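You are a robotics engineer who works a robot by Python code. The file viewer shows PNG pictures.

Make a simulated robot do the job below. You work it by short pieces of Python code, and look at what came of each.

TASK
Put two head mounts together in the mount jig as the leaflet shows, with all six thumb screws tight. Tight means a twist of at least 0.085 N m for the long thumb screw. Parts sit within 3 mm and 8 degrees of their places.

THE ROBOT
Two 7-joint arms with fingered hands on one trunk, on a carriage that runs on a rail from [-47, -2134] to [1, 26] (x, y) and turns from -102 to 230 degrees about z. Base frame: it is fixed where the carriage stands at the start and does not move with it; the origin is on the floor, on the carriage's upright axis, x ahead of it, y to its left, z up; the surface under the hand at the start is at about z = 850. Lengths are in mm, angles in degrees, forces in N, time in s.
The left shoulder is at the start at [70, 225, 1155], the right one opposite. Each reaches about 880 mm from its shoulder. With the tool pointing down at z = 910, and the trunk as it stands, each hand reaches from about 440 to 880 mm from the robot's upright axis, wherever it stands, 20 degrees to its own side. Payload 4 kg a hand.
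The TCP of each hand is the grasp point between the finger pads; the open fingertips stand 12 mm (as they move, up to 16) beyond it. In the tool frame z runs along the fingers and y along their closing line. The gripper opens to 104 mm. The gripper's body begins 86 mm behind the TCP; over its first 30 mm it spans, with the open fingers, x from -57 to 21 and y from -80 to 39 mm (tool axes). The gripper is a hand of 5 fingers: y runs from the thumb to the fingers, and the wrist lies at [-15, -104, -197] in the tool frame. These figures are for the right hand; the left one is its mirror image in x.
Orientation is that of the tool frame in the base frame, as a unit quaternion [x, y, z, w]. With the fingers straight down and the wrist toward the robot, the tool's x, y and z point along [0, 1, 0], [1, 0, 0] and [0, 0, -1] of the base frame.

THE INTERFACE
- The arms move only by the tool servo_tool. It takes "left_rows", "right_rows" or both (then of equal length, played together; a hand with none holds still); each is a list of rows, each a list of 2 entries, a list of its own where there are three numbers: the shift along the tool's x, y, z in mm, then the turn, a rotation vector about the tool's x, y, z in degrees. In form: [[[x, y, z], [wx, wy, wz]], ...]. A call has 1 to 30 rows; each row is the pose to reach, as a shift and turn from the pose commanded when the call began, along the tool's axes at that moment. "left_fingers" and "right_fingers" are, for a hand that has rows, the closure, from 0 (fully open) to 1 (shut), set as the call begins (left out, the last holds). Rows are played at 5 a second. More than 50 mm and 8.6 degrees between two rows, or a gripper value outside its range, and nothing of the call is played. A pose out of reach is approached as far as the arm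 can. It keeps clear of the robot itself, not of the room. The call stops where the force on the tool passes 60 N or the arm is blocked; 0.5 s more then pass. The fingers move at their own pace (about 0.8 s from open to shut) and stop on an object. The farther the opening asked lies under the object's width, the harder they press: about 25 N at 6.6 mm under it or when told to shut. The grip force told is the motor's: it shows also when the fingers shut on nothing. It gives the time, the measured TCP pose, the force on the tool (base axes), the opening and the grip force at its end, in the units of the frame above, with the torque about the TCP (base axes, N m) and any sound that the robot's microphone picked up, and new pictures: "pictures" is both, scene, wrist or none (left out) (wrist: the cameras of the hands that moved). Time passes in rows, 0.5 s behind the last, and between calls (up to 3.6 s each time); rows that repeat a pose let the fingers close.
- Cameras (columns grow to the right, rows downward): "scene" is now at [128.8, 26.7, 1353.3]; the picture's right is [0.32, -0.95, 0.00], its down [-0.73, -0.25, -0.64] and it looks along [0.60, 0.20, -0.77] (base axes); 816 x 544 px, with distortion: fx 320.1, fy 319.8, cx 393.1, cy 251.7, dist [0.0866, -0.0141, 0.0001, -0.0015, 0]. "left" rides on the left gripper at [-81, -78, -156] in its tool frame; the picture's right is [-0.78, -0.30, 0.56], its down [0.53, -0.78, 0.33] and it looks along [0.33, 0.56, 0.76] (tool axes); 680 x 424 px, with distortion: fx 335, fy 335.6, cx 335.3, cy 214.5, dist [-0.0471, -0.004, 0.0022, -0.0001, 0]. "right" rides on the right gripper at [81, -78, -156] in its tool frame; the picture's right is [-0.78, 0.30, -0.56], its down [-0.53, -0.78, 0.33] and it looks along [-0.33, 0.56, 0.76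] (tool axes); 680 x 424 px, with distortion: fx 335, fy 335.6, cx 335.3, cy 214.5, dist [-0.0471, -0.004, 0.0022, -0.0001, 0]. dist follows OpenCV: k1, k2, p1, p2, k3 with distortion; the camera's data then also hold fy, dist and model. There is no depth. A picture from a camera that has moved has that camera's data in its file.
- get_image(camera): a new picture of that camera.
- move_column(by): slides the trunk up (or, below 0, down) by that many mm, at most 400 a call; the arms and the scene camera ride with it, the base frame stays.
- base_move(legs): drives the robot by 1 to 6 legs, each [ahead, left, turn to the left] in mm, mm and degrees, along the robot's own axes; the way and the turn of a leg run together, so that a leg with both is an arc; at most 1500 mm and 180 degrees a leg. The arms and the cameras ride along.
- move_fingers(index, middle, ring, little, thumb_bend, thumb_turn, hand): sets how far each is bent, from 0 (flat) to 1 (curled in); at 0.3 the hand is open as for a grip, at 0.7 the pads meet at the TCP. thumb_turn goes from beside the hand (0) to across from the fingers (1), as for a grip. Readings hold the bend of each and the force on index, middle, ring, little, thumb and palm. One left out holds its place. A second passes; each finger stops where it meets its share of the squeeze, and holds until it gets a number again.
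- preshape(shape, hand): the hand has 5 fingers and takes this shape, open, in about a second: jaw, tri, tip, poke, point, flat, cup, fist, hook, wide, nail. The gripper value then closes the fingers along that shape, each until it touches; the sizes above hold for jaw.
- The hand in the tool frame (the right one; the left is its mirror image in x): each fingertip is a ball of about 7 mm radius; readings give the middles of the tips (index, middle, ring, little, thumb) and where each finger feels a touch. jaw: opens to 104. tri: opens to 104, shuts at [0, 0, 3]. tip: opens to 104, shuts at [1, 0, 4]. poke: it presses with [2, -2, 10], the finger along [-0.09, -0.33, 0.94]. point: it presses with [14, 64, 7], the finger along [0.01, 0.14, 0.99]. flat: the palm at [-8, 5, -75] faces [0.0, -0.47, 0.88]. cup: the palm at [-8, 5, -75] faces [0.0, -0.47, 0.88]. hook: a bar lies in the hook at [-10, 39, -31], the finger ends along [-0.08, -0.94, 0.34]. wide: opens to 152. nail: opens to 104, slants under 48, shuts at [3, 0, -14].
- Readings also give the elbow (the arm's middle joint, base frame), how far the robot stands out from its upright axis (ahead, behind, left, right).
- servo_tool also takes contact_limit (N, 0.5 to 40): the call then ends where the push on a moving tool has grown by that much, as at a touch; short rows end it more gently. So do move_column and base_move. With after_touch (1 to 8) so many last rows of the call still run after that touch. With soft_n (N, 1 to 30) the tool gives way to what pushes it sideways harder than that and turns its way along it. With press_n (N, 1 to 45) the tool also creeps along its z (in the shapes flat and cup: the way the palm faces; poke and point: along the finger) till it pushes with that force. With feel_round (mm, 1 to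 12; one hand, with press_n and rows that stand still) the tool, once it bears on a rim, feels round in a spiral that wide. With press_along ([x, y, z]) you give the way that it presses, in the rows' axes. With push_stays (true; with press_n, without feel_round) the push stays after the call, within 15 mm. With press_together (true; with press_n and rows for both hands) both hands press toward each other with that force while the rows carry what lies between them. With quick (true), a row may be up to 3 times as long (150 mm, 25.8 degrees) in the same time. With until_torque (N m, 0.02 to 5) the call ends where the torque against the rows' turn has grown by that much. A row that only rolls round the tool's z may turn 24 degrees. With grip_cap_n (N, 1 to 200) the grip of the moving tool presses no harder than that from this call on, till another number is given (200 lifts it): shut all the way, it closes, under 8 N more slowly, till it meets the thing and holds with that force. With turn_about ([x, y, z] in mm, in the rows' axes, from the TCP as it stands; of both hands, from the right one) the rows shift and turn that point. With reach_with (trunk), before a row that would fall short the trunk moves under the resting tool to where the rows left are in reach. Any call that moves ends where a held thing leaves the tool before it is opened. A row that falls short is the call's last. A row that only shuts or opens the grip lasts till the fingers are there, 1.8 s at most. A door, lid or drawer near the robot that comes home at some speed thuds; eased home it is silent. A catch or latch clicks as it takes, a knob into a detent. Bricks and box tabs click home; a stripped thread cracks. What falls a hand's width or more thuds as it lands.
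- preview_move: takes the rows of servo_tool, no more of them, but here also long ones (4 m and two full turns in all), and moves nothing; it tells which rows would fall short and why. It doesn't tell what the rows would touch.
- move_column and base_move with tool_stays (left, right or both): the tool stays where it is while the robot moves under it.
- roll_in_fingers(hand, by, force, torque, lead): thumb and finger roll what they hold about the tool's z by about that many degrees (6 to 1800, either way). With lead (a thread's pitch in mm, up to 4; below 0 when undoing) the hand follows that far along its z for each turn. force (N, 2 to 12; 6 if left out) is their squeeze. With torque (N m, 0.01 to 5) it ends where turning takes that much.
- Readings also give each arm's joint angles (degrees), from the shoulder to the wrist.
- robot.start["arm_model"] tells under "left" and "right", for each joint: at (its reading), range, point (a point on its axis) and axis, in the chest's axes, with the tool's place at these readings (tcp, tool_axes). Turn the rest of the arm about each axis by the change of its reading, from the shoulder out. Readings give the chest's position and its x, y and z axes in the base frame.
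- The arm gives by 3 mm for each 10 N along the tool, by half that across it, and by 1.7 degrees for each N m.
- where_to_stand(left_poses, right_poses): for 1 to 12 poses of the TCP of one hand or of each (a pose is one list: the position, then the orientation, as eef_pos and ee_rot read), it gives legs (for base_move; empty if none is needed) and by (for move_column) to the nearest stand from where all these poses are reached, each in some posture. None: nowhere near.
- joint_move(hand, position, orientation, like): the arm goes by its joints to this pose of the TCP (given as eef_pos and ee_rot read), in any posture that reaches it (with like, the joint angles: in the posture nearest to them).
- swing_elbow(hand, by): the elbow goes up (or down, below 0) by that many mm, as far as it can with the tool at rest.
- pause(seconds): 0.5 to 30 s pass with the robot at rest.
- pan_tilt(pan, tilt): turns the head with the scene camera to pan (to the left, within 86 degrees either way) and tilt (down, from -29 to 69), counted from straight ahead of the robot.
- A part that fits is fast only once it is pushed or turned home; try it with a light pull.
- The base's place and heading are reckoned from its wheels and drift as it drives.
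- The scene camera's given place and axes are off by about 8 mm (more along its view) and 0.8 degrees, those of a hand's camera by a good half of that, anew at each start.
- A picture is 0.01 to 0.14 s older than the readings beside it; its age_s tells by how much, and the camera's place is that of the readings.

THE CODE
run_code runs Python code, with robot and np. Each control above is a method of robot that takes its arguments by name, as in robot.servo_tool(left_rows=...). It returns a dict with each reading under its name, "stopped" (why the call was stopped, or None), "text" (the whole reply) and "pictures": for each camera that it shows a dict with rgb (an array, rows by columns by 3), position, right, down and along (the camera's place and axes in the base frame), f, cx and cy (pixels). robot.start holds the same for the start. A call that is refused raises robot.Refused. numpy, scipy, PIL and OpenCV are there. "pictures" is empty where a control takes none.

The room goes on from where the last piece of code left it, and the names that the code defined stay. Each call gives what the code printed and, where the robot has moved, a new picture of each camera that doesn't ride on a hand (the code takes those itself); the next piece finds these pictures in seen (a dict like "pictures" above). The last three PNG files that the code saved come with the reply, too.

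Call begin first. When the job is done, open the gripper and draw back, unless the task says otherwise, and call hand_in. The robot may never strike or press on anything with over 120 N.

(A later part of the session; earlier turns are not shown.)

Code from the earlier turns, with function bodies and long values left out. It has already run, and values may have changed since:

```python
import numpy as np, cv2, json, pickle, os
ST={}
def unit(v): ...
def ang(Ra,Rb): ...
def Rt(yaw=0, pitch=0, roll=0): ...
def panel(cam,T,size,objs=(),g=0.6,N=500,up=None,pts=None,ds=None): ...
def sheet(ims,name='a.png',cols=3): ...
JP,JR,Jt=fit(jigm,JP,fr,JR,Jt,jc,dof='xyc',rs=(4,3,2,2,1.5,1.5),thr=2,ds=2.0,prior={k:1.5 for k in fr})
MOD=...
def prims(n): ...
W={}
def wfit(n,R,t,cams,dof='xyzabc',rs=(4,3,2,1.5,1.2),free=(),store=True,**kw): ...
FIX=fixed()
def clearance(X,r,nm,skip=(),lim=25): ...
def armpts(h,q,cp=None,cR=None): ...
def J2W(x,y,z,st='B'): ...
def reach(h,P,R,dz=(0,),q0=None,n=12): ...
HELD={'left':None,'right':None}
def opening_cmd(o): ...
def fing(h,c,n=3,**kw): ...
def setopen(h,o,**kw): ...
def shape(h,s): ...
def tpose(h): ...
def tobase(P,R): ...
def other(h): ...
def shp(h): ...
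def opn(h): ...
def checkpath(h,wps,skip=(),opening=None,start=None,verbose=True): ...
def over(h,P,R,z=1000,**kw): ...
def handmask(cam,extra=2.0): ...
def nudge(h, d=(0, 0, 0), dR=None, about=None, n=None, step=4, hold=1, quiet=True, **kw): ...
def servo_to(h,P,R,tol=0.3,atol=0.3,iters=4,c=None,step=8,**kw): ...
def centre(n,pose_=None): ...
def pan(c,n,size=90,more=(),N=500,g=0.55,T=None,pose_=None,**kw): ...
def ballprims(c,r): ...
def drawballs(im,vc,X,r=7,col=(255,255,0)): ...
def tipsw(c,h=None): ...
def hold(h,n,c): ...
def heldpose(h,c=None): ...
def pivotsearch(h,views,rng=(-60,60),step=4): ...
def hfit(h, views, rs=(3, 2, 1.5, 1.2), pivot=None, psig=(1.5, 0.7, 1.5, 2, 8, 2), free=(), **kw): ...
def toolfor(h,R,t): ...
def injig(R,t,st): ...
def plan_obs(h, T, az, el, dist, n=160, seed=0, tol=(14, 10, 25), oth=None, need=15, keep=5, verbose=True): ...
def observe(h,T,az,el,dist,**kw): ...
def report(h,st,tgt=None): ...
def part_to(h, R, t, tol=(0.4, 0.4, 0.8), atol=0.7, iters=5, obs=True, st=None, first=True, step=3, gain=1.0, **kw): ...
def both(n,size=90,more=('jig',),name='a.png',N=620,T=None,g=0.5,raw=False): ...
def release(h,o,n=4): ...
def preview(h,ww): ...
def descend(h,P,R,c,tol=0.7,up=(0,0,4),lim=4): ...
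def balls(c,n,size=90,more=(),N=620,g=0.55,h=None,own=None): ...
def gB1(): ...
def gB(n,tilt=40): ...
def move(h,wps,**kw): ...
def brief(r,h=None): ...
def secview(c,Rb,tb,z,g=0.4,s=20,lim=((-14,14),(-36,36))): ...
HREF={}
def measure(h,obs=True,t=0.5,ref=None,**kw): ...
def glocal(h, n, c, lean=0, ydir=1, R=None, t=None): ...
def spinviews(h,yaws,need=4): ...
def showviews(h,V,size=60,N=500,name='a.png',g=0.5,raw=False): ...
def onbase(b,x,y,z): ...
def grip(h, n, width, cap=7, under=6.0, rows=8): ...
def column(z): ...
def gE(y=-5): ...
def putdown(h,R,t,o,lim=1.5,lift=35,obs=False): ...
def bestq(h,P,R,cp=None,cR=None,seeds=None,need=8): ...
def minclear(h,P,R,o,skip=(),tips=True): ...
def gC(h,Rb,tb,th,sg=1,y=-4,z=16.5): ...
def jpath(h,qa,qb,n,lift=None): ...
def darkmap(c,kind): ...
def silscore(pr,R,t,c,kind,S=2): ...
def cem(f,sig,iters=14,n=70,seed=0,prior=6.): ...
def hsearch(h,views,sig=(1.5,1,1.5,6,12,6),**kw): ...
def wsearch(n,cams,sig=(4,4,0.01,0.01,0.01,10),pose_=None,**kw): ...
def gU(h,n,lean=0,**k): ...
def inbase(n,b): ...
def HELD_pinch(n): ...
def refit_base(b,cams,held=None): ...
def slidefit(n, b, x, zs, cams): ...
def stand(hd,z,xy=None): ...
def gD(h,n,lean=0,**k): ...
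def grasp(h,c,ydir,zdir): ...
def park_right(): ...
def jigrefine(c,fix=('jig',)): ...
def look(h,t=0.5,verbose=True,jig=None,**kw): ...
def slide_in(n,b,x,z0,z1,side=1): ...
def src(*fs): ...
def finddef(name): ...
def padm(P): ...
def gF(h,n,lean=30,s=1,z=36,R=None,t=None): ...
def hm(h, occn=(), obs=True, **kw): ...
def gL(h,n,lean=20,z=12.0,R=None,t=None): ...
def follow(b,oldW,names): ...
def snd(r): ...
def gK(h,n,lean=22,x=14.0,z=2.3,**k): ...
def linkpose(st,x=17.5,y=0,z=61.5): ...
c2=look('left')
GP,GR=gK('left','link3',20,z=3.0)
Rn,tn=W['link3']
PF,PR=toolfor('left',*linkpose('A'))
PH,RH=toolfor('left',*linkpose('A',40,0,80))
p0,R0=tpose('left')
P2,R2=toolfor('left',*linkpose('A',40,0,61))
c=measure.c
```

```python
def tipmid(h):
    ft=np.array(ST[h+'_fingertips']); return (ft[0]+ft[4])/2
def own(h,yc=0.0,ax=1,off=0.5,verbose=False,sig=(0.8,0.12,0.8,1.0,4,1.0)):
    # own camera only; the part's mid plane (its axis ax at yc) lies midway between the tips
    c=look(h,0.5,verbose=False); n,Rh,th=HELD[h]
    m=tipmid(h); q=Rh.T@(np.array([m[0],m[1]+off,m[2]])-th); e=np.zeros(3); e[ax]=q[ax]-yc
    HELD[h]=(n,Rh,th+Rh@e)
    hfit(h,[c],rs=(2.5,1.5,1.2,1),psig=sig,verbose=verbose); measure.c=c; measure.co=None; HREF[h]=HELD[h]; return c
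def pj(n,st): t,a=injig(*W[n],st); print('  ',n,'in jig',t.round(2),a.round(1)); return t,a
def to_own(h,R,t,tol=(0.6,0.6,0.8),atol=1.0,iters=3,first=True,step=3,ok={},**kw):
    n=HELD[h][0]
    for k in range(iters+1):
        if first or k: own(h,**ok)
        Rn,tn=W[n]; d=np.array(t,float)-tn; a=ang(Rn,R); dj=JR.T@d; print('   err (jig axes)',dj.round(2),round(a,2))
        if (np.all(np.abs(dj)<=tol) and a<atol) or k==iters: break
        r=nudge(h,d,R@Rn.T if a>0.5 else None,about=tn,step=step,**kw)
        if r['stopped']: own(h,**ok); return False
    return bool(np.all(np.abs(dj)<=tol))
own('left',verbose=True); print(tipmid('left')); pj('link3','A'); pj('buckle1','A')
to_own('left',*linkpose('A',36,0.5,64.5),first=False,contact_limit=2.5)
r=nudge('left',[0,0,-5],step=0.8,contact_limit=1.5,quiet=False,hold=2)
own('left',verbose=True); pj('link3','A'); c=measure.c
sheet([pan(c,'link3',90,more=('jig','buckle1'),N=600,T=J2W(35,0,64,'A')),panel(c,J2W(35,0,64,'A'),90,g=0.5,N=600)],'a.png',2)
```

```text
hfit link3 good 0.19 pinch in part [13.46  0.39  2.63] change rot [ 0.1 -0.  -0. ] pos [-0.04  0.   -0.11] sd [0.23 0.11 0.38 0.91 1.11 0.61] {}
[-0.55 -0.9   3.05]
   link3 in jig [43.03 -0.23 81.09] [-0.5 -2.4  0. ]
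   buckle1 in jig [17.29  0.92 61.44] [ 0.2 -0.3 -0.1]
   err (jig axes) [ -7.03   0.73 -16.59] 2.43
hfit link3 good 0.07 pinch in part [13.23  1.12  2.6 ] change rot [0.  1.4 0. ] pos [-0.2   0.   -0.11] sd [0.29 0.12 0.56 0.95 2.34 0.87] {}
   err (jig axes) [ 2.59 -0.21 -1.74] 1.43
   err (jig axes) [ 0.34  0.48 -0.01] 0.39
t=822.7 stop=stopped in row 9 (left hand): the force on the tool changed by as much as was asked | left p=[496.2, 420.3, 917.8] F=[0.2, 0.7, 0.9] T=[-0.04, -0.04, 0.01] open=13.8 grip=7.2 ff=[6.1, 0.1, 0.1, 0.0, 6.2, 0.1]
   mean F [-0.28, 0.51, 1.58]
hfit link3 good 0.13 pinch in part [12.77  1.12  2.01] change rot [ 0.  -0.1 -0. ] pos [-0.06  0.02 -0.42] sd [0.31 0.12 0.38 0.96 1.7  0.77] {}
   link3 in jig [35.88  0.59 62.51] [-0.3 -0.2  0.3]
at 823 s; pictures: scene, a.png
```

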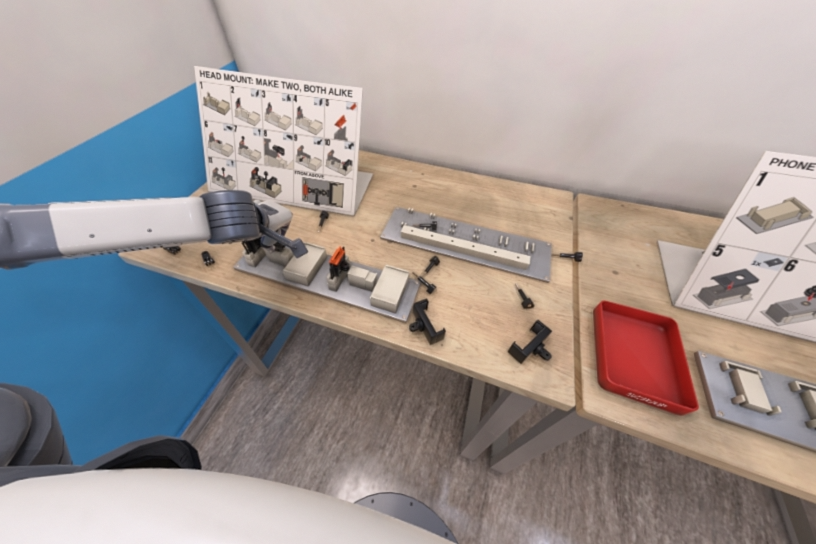

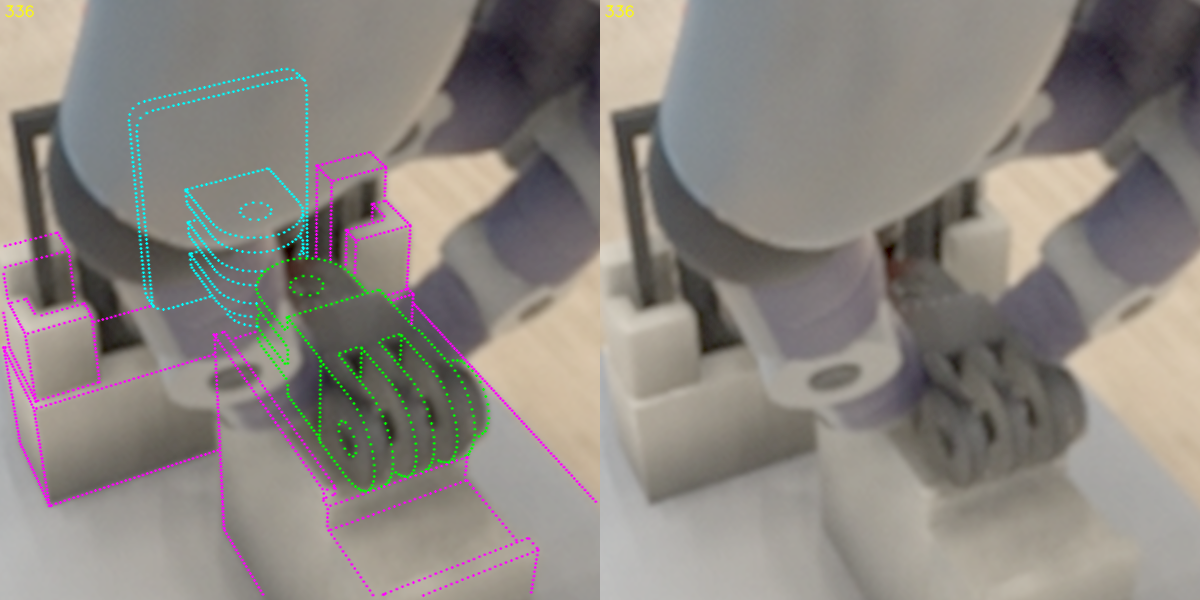

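```python
n,Rh,th=HELD['left']; Rn,tn=W['link3']; c=measure.c
v=unit(centre('link3')-c['position']); s=(J2W(0,0,61.5,'A')[2]-tn[2])/v[2]; W['link3']=(Rn,tn+v*s); hold('left','link3',c); HREF['left']=HELD['left']; pj('link3','A')
def where(h,st):
    c=look(h,0.5,verbose=False); n,Rh,th=HELD[h]; W[n]=(c['tR']@Rh,c['tp']+c['tR']@th); measure.c=c; measure.co=None
    t,a=injig(*W[n],st); F=JR.T@np.array(ST[h+'_mean force']); print('   ',n,t.round(1),a.round(1),'F jig',F.round(1),'tips',tipmid(h).round(1)); return t
for d in (3,3,4):
    r=nudge('left',JR@[-d,0,0],step=0.8,contact_limit=3,hold=2); snd(r); t=where('left','A')
    if r['stopped']: print(r['stopped']); break
c=measure.c
sheet([pan(c,'link3',90,more=('jig','buckle1'),N=600,T=J2W(30,0,64,'A')),panel(c,J2W(30,0,64,'A'),90,g=0.5,N=600)],'a.png',2)
```

```text
link3 in jig [34.82  1.19 61.5 ] [-0.3 -0.2  0.3]
    link3 [30.6  1.7 62.2] [-0.3 -0.2  0.3] F jig [ 0.  -0.1  0.9] tips [-2.  -1.5  3.1]
    link3 [29.   0.7 61.6] [-0.2 -0.2  0.3] F jig [-0.1  0.4  1.5] tips [-0.8 -1.2  3.5]
    link3 [25.7  1.6 61.6] [-0.3 -0.2  0.3] F jig [ 1.8 -0.5  0.9] tips [-1.6 -1.7  2.8]
at 829 s; pictures: scene, a.png
```

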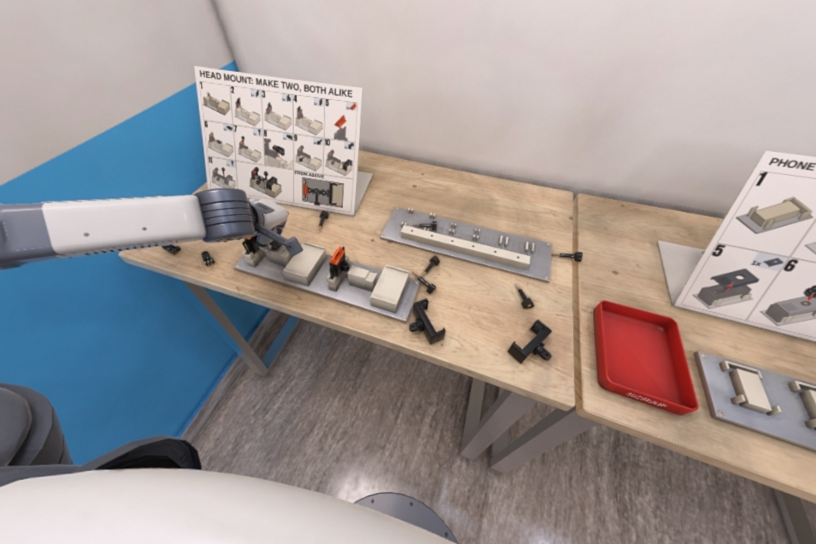

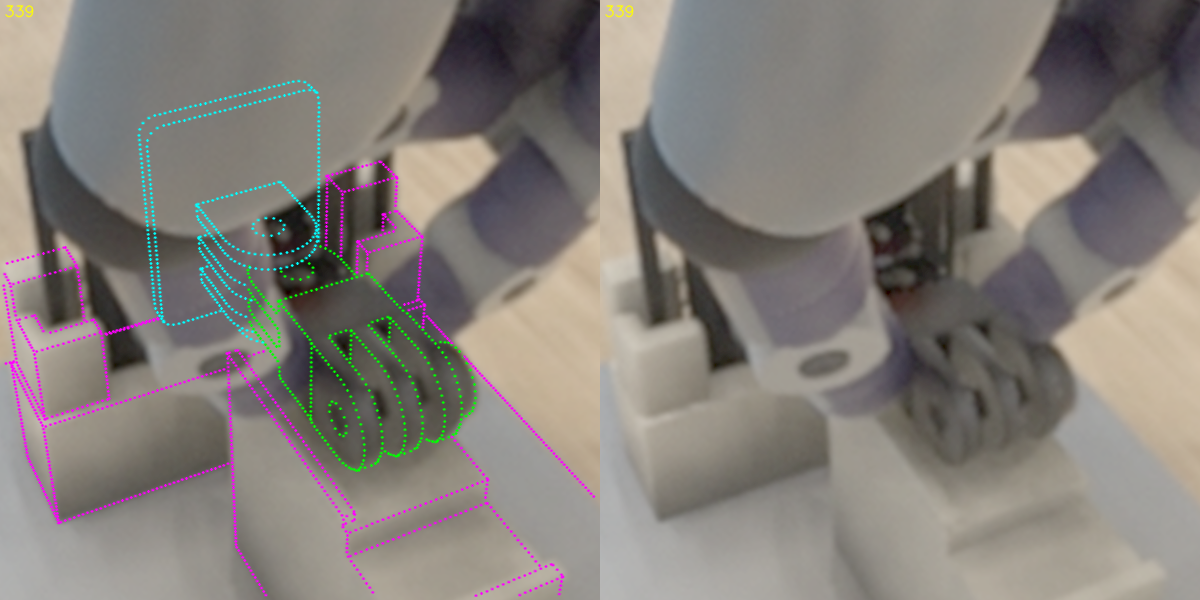

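```python
for d in (4,4):
    t,a=injig(*W['link3'],'A')
    r=nudge('left',JR@[-d,(0.9-t[1])*0.7,0],step=0.8,contact_limit=3,hold=2); snd(r); t=where('left','A')
    if r['stopped']: print(r['stopped']); break
c=measure.c
sheet([pan(c,'link3',90,more=('jig','buckle1','base1'),N=600,T=J2W(25,0,64,'A')),panel(c,J2W(25,0,64,'A'),90,g=0.5,N=600)],'a.png',2)
```

```text
link3 [21.   1.1 62.2] [-0.3 -0.2  0.3] F jig [-0.2 -0.4  0.5] tips [-1.7 -1.2  3.2]
    link3 [16.7  1.5 61.8] [-0.3 -0.2  0.3] F jig [ 1.  -1.6  1.5] tips [-0.4 -1.9  2.8]
at 834 s; pictures: scene, a.png
```

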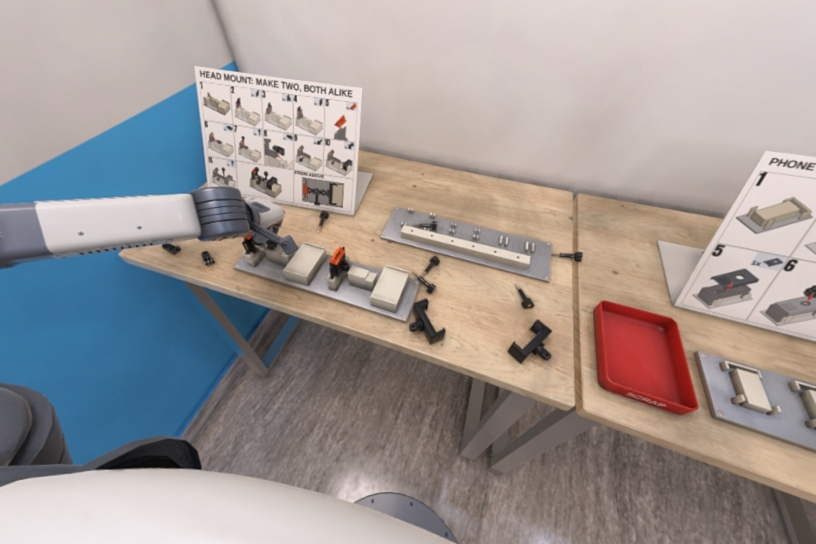

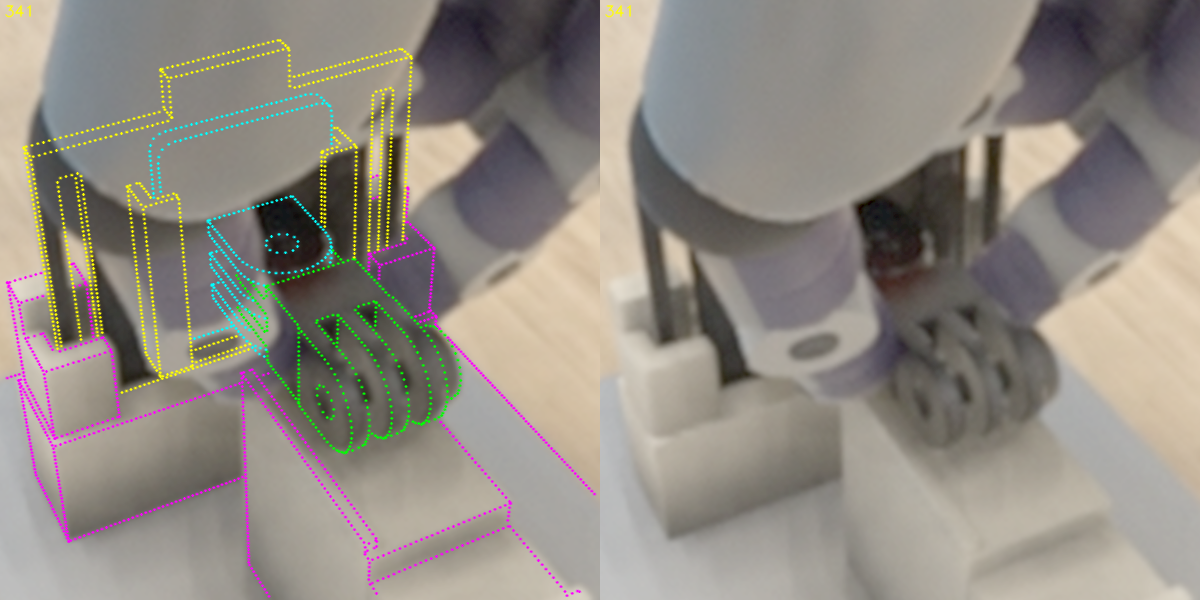

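```python
release('left',26,3)
nudge('left',JR@[8,0,30],step=7)
ca=look('left')
nudge('left',JR@[10,0,45],step=15)
cb=observe('left',J2W(19,0,66,'A'),60,80,190,tol=(40,6,20),n=500)
for c in (ca,cb): print(c['position'].round())
sheet([panel(ca,J2W(25,0,64,'A'),70,g=0.45,N=600),panel(cb,J2W(25,0,64,'A'),70,g=0.45,N=600)],'a.png',2)
```

```text
t=835.9 stop=None | left p=[498.5, 440.2, 917.5] F=[0.5, -0.2, -0.7] T=[0.02, -0.01, -0.01] open=27.7 grip=0.0 ff=[0.0, 0.0, 0.0, 0.0, 0.0, 0.0]
   mean F [-0.54, -0.51, 0.55]
loc 342 left n 470 d [ 0.34  0.77  0.43  0.04  0.05 -0.02] sd 0.12 tcp [496.03 431.8  947.58]
  obs 0.18 [448. 565. 962.] [68, 82, -79, 100, 54, -81, 41] 34 ((62, 79, 172), array([582., 129.]), 687) of 209
  obs 0.37 [479. 517. 917.] [64, 80, -79, 90, 78, -62, 21] 53 ((57, 81, 171), array([440., 206.]), 698) of 209
  path: near [] margin 24 q [63, 82, -74, 100, 53, -81, 41] 
loc 343 left n 736 d [-0.22 -0.02 -0.28 -0.05  0.05 -0.02] sd 0.07 tcp [448.5  564.39 960.14]
[ 421.  303. 1066.]
[ 478.  422. 1083.]
at 842 s; pictures: scene, a.png
```

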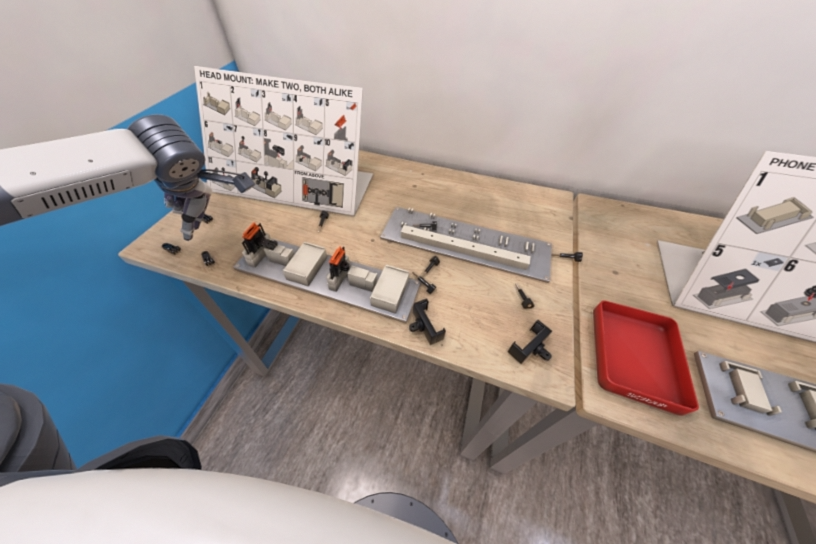

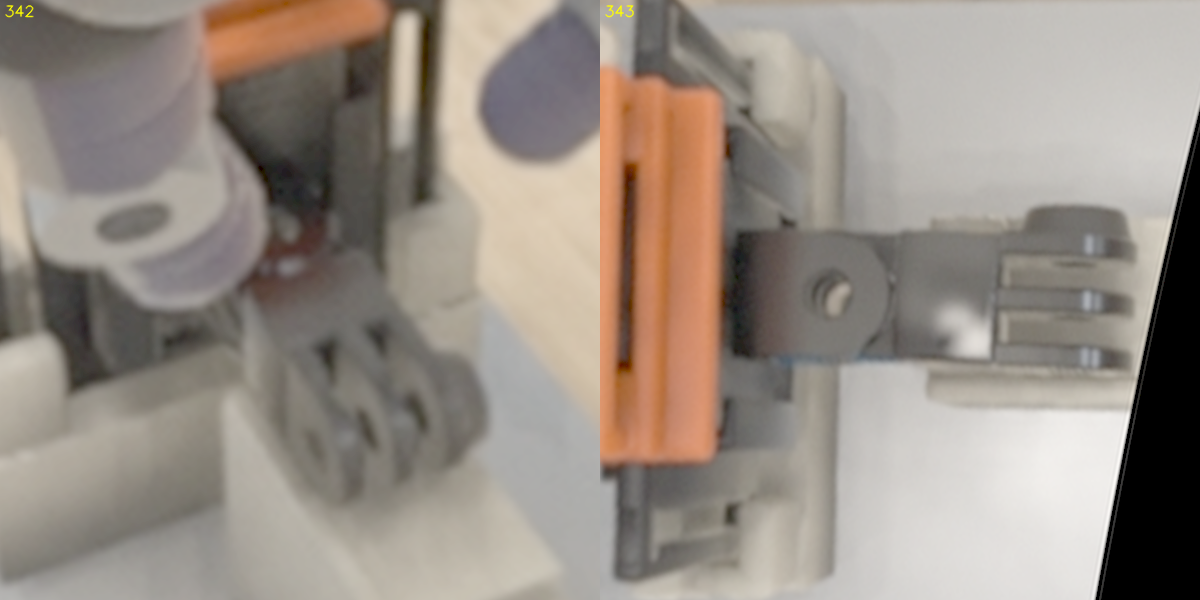

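```python
def occ_of(*ns): return [FIX[n] if n in FIX else (prims(n),*W[n]) for n in ns]
W['link3']=linkpose('A',17.5,1.0,61.5)
wfit('link3',*W['link3'],[ca,cb],rs=(2.5,1.5,1.2),psig=[1,1,0.1,0.3,0.3,2],occ=occ_of('buckle1','latch2'),dark=None,silonly=False,thr=3); pj('link3','A')
wfit('buckle1',*W['buckle1'],[cb],rs=(2.5,1.5,1.2),psig=[1,1,0.1,0.3,0.3,0.5],occ=occ_of('link3','latch2','base1'),dark=None,silonly=False,thr=2.5); pj('buckle1','A')
sheet([pan(cb,'link3',60,more=('buckle1',),N=640,T=J2W(25,0,64,'A')),panel(cb,J2W(18,0,69,'A'),24,g=0.6,N=640)],'a.png',2)
for p in prims('screw1'): print('  ',p.tag,p.V.min(0).round(1),p.V.max(0).round(1))
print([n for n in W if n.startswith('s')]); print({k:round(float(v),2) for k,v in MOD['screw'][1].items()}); print(finddef(MOD['screw'][0].__name__))
```

```text
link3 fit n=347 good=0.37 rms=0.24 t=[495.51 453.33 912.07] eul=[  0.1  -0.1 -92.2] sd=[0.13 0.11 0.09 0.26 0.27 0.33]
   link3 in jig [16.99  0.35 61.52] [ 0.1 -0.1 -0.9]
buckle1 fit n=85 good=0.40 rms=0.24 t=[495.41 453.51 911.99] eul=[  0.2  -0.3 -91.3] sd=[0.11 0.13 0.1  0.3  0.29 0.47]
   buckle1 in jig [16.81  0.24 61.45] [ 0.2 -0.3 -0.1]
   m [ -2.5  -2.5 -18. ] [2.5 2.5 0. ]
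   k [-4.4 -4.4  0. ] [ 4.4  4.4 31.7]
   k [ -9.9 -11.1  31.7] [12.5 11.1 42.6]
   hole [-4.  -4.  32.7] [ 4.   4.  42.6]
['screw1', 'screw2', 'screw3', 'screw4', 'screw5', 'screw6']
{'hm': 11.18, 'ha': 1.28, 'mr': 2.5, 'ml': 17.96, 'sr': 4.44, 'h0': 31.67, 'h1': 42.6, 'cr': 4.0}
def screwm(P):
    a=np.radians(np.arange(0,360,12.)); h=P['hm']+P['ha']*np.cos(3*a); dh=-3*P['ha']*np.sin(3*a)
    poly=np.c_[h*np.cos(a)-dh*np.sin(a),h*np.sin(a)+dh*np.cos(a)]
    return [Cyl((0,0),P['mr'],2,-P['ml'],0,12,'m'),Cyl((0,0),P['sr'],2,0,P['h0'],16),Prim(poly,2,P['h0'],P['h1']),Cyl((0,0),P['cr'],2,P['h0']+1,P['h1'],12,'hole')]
at 842 s; pictures: a.png
```

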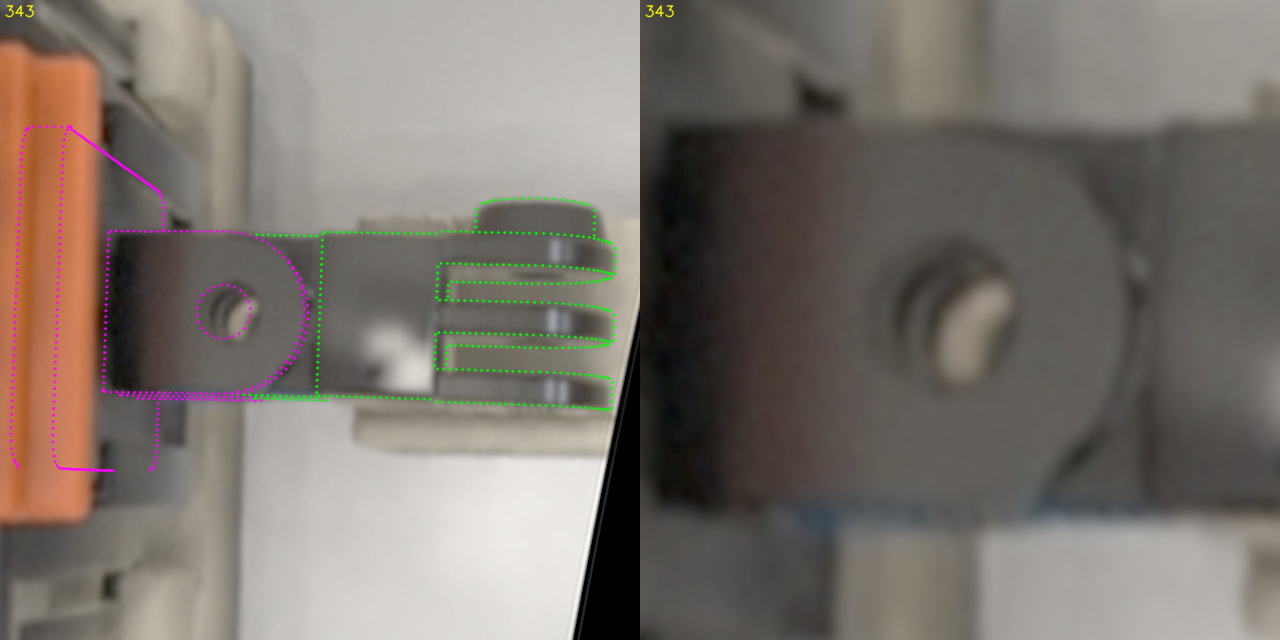

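```python
W['buckle1']=(JR.copy(),J2W(17.25,0.3,61.45,'A'))
GP,GR=gK('left','link4',20,z=3); p0,R0=tpose('left')
move('left',[(p0+[0,10,30],R0),(GP+[-20,-20,130],GR),(GP+[0,0,55],GR)])
c1=look('left')
move('left',[(GP+[0,0,24],GR)],step=8)
c2=look('left')
wfit('link4',*W['link4'],[c1,c2],dof='xyc',psig=[2,2,0.5,1,3,3])
print(ST['left_joint angles'])
sheet([pan(c1,'link4',70,more=(),N=460),balls(c2,'link4',70,N=460),panel(c1,centre('link4'),70,g=0.45,N=460)],'a.png',3)
```

```text
path: near [] margin 32 q [51, 76, -63, 61, 97, -35, -44] 
loc 344 left n 615 d [-0.21  0.37  0.65  0.12 -0.05 -0.01] sd 0.08 tcp [560.46 678.37 919.61]
  path: near [] margin 56 q [55, 74, -74, 58, 104, -29, -48] 
loc 345 left n 531 d [ 0.02  0.56  0.08  0.09 -0.06  0.03] sd 0.07 tcp [560.54 676.54 889.54]
link4 fit n=463 good=0.36 rms=0.18 t=[565.   692.21 857.9 ] eul=[   0.    0. -106.] sd=[0.13 0.11 0.34]
[59.3, 74.4, -80.7, 58.6, 106.2, -28.1, -48.8]
at 848 s; pictures: scene, a.png
```

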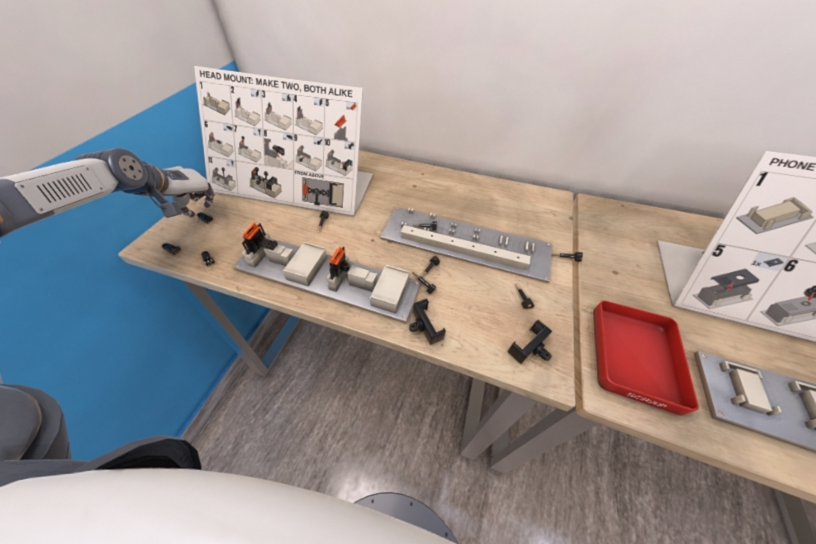

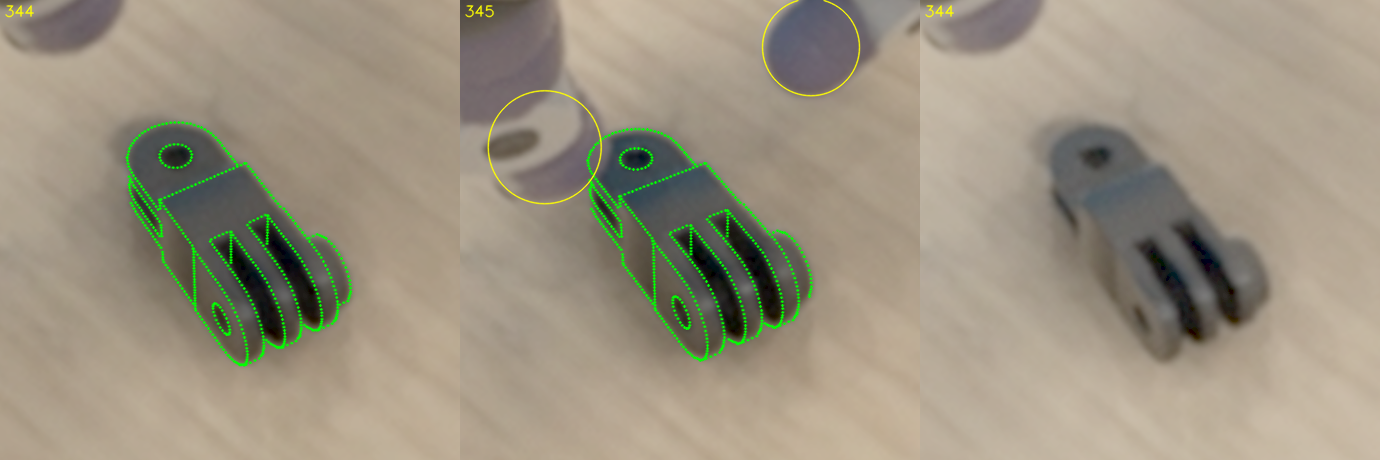

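```python
GP,GR=gK('left','link4',20,x=13.5,z=3.0)
c=descend('left',GP,GR,c2,tol=1.0)
Rn,tn=W['link4']; print('tips in link',[(Rn.T@(x-tn)).round(1) for x in tipsw(c)])
c=grip('left','link4',15,cap=7)
r=nudge('left',[0,0,10],step=2.5,quiet=False,contact_limit=4)
assert not r['stopped'] and r['left_grip_force']>3
measure('left',obs=False,ref=False,verbose=True); REF=HELD['left']
nudge('left',[0,0,30],step=8)
PH,RH=toolfor('left',*linkpose('B',40,0,80))
p0,R0=tpose('left')
move('left',[(p0+[-20,-20,130],R0),(np.array([520,400,1040.]),RH),(PH+[0,0,85],RH),(PH+[0,0,15],RH),(PH,RH)],step=25)
measure('left',obs=False,ref=False,verbose=True); REF=HELD['left']; pj('link4','B'); pj('buckle2','B')
c=measure.c
sheet([pan(c,'link4',110,more=('jig','buckle2','base2'),N=600,T=J2W(35,0,68,'B')),panel(c,J2W(35,0,68,'B'),110,g=0.5,N=600)],'a.png',2)
```

```text
servo 346 n 453 err [-1.38  0.52 -5.92] 0.12
   servo 347 n 431 err [ 0.06 -0.46  0.83] 0.59
tips in link [array([12.4, 20.9,  2.6]), array([ 13.1, -21.2,   2.3])]
t=854.4 stop=None | left p=[561.6, 679.3, 863.0] F=[-0.4, 0.5, -1.0] T=[0.01, 0.0, -0.04] open=12.8 grip=7.5 ff=[6.2, 0.1, 0.1, 0.1, 6.1, 0.0]
   mean F [0.0, -0.06, -0.15]
   tips [-2.0, 12.0, 3.7] [-1.4, -13.2, 2.6] ['left_touch: [[-0.5, 8.6, 3.6], -, -, -, [-1.4, -7.6, 3.0]]']
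t=855.6 stop=None | left p=[561.0, 678.8, 873.9] F=[-0.2, 0.3, -0.1] T=[0.0, 0.0, 0.05] open=12.8 grip=6.8 ff=[6.1, 0.1, 0.0, 0.1, 6.2, 0.0]
hfit link4 good 0.17 pinch in part [12.03 -0.06  2.45] change rot [ 0.4  0.2 -0.8] pos [-0.39  0.14 -0.61] sd [0.46 0.45 0.94 1.62 1.11 0.93] {}
  path: near [(9.5, 'held', 'buckle2')] margin 15 q [70, 50, -92, 125, 29, -91, 70] 
hfit link4 good 0.19 pinch in part [11.66  0.04  2.49] change rot [ 0.5 -1.2  0.7] pos [-0.36 -0.11 -0.09] sd [0.45 0.45 0.91 1.47 1.83 0.99] {}
   link4 in jig [40.4  -1.28 78.75] [-1.1 -1.2 -0.9]
   buckle2 in jig [18.46  0.29 60.71] [0.4 2.  0.4]
at 865 s; pictures: scene, a.png
```

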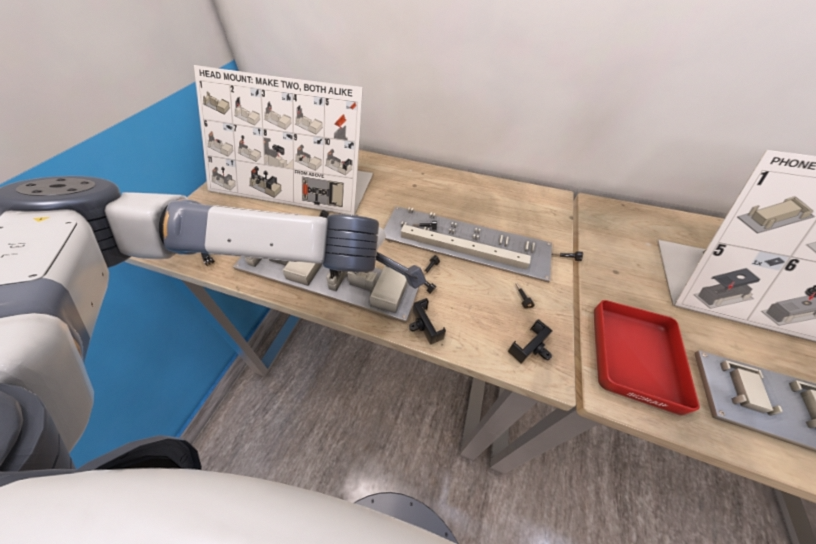

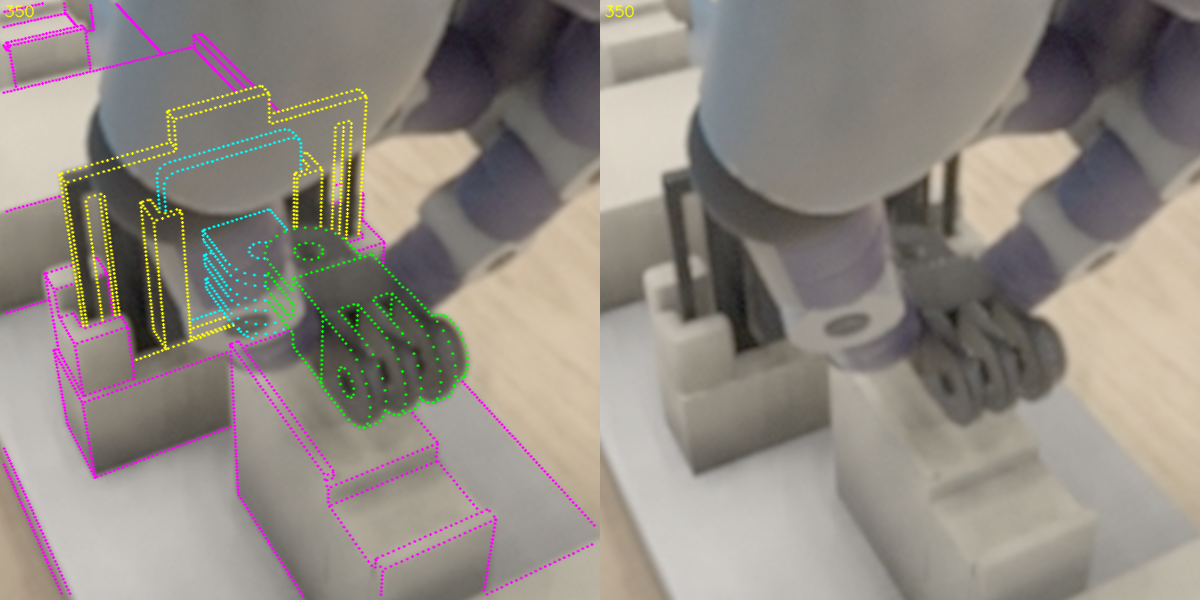

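```python
def goto(h,R,t,st,tol=(0.7,0.6,1.0),iters=3,step=3,**kw):
    n=HELD[h][0]
    for k in range(iters):
        Rn,tn=W[n]; d=np.array(t,float)-tn; a=ang(Rn,R)
        if np.all(np.abs(JR.T@d)<=tol) and a<1: return True
        r=nudge(h,d,R@Rn.T if a>0.5 else None,about=tn,step=step,**kw); where(h,st)
        if r['stopped']: print(r['stopped']); return False
    return True
goto('left',*linkpose('B',37,0.2,64),'B',contact_limit=2.5)
r=nudge('left',[0,0,-5],step=0.8,contact_limit=1.3,quiet=False,hold=2); t=where('left','B')
for d in (3,3,3):
    t,a=injig(*W['link4'],'B')
    r=nudge('left',JR@[-d,(0.2-t[1])*0.5,0],step=0.8,contact_limit=3,hold=2); snd(r); t=where('left','B')
    if r['stopped']: print(r['stopped']); break
c=measure.c
sheet([pan(c,'link4',90,more=('jig','buckle2','base2'),N=600,T=J2W(30,0,64,'B')),panel(c,J2W(30,0,64,'B'),90,g=0.5,N=600)],'a.png',2)
```

```text
link4 [37.7  0.  63.8] [ 0.4 -0.2  0.1] F jig [ 0.1 -0.1 -0.3] tips [-1.9 -0.6  3.6]
    link4 [37.5  0.9 63.8] [ 0.4 -0.2  0.1] F jig [-0.3 -0.2 -0.4] tips [-1.9 -0.6  3.6]
    link4 [35.9 -0.7 63.7] [ 0.4 -0.2  0.1] F jig [-0.   0.1  0.1] tips [-1.9 -0.6  3.6]
t=871.4 stop=stopped in row 7 (left hand): the force on the tool changed by as much as was asked | left p=[489.6, 222.1, 916.7] F=[0.5, 0.7, 0.5] T=[0.0, 0.01, 0.02] open=12.3 grip=6.8 ff=[5.8, 0.0, 0.0, 0.0, 5.4, 0.0]
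    link4 [35.5 -0.7 62. ] [ 0.4 -0.2  0.1] F jig [-0.1  0.2  1.2] tips [-1.1 -0.5  3.3]
    link4 [33.3 -0.5 62.3] [ 0.4 -0.2  0.1] F jig [0.1 0.3 0.4] tips [-1.1 -0.5  3.3]
    link4 [30.4  0.  62.2] [ 0.4 -0.2  0.1] F jig [ 0.1 -0.2  0. ] tips [-1.1 -0.5  3.3]
    link4 [27.7 -0.2 62.4] [0.2 0.3 0.1] F jig [-0.3 -0.   0.6] tips [-1.1 -0.5  3.3]
at 878 s; pictures: scene, a.png
```

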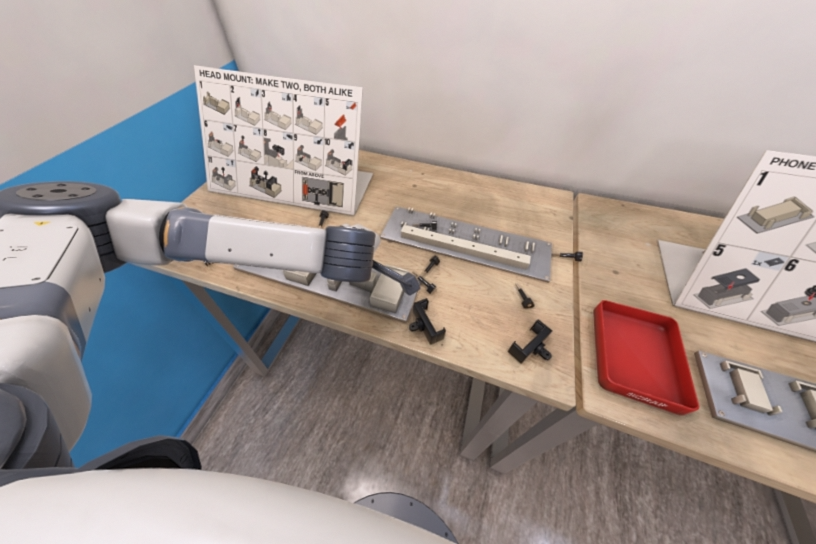

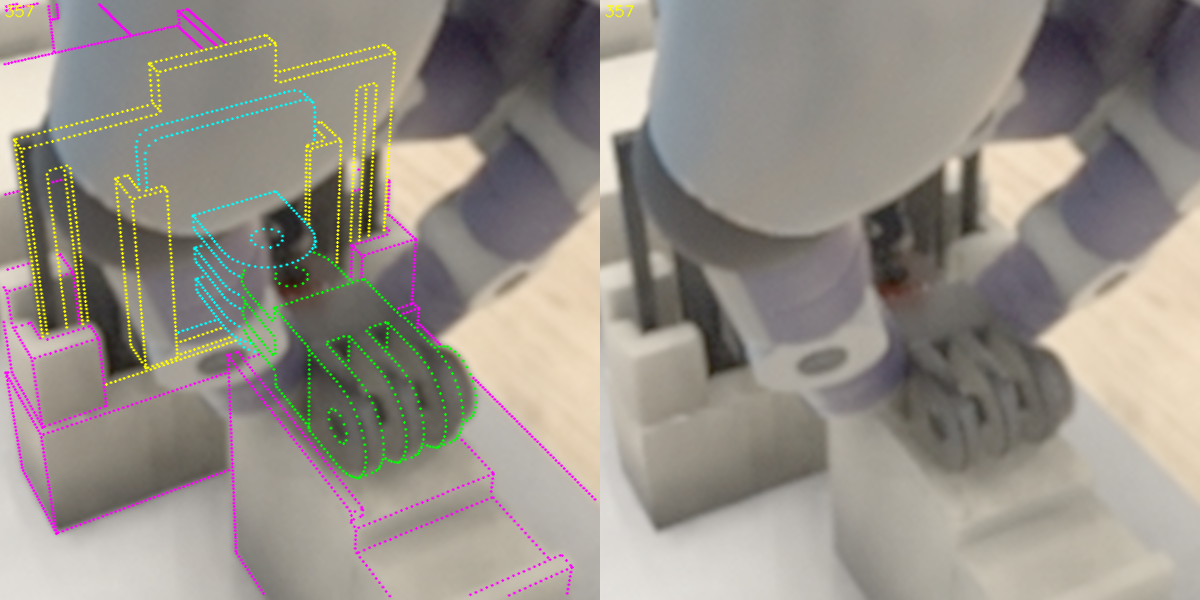

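```python
for xt in (22.5,18.0):
    t,a=injig(*W['link4'],'B')
    r=nudge('left',JR@[xt-t[0],(-0.2-t[1])*0.6,-0.2],step=0.8,contact_limit=3,hold=2); snd(r); t=where('left','B')
    if r['stopped']: print(r['stopped']); break
if t[0]<19.5:
    release('left',26,3)
    nudge('left',JR@[8,0,30],step=7)
    ca=look('left')
    nudge('left',JR@[10,0,45],step=15)
    cb=observe('left',J2W(22,0,66,'B'),60,80,190,tol=(40,6,20),n=500)
    W['link4']=linkpose('B',17.5,0.3,61.5)
    wfit('link4',*W['link4'],[ca,cb],rs=(2.5,1.5,1.2),psig=[1,1,0.1,0.3,0.3,2],occ=occ_of('buckle2','latch1'),dark=None,silonly=False,thr=3); pj('link4','B')
    W['buckle2']=(JR.copy(),J2W(17.5,0.3,61.4,'B'))
    wfit('buckle2',*W['buckle2'],[cb],rs=(2.5,1.5,1.2),psig=[1,1,0.1,0.3,0.3,0.5],occ=occ_of('link4','latch1','base2'),dark=None,silonly=False,thr=2.5); pj('buckle2','B')
    sheet([pan(cb,'link4',60,more=('buckle2',),N=640,T=J2W(25,0,64,'B')),panel(cb,J2W(18,0,69,'B'),24,g=0.6,N=640)],'a.png',2)
```

```text
link4 [21.7 -0.1 62. ] [0.2 0.3 0.1] F jig [0.4 0.4 1.7] tips [-1.  -1.   3.6]
    link4 [18.6 -0.4 62.3] [0.2 0.3 0.1] F jig [-0.6 -0.   0.2] tips [-1.6 -0.9  2.8]
t=883.7 stop=None | left p=[489.7, 239.5, 918.2] F=[-0.1, 0.4, -0.5] T=[0.0, 0.0, -0.03] open=26.5 grip=0.1 ff=[0.0, 0.0, 0.0, 0.0, 0.1, 0.0]
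   mean F [-0.09, 0.02, 0.27]
loc 360 left n 342 d [-0.54  0.53 -0.27  0.   -0.08  0.03] sd 0.16 tcp [490.28 232.85 947.38]
  obs 0.3 [514. 341. 953.] [62, 65, -73, 115, 45, -82, 54] 29 ((63, 80, 181), array([548., 251.]), 494) of 270
  obs 0.34 [523. 345. 949.] [65, 62, -74, 109, 51, -81, 40] 34 ((69, 81, 174), array([554., 219.]), 500) of 270
  path: near [] margin 16 q [68, 65, -80, 115, 46, -80, 56] 
loc 361 left n 560 d [-0.17  0.78 -0.05 -0.08  0.05 -0.02] sd 0.13 tcp [513.88 341.42 952.95]
link4 fit n=347 good=0.49 rms=0.24 t=[490.24 252.25 912.07] eul=[  0.   -0.1 -89.8] sd=[0.12 0.09 0.09 0.26 0.27 0.27]
   link4 in jig [18.23 -0.46 61.52] [ 0.  -0.1  1.5]
buckle2 fit n=61 good=0.38 rms=0.27 t=[490.84 253.21 911.94] eul=[ -0.   -0.  -91.3] sd=[0.13 0.19 0.1  0.3  0.29 0.48]
   buckle2 in jig [17.26  0.12 61.4 ] [-0. -0.  0.]
at 890 s; pictures: scene, a.png
```

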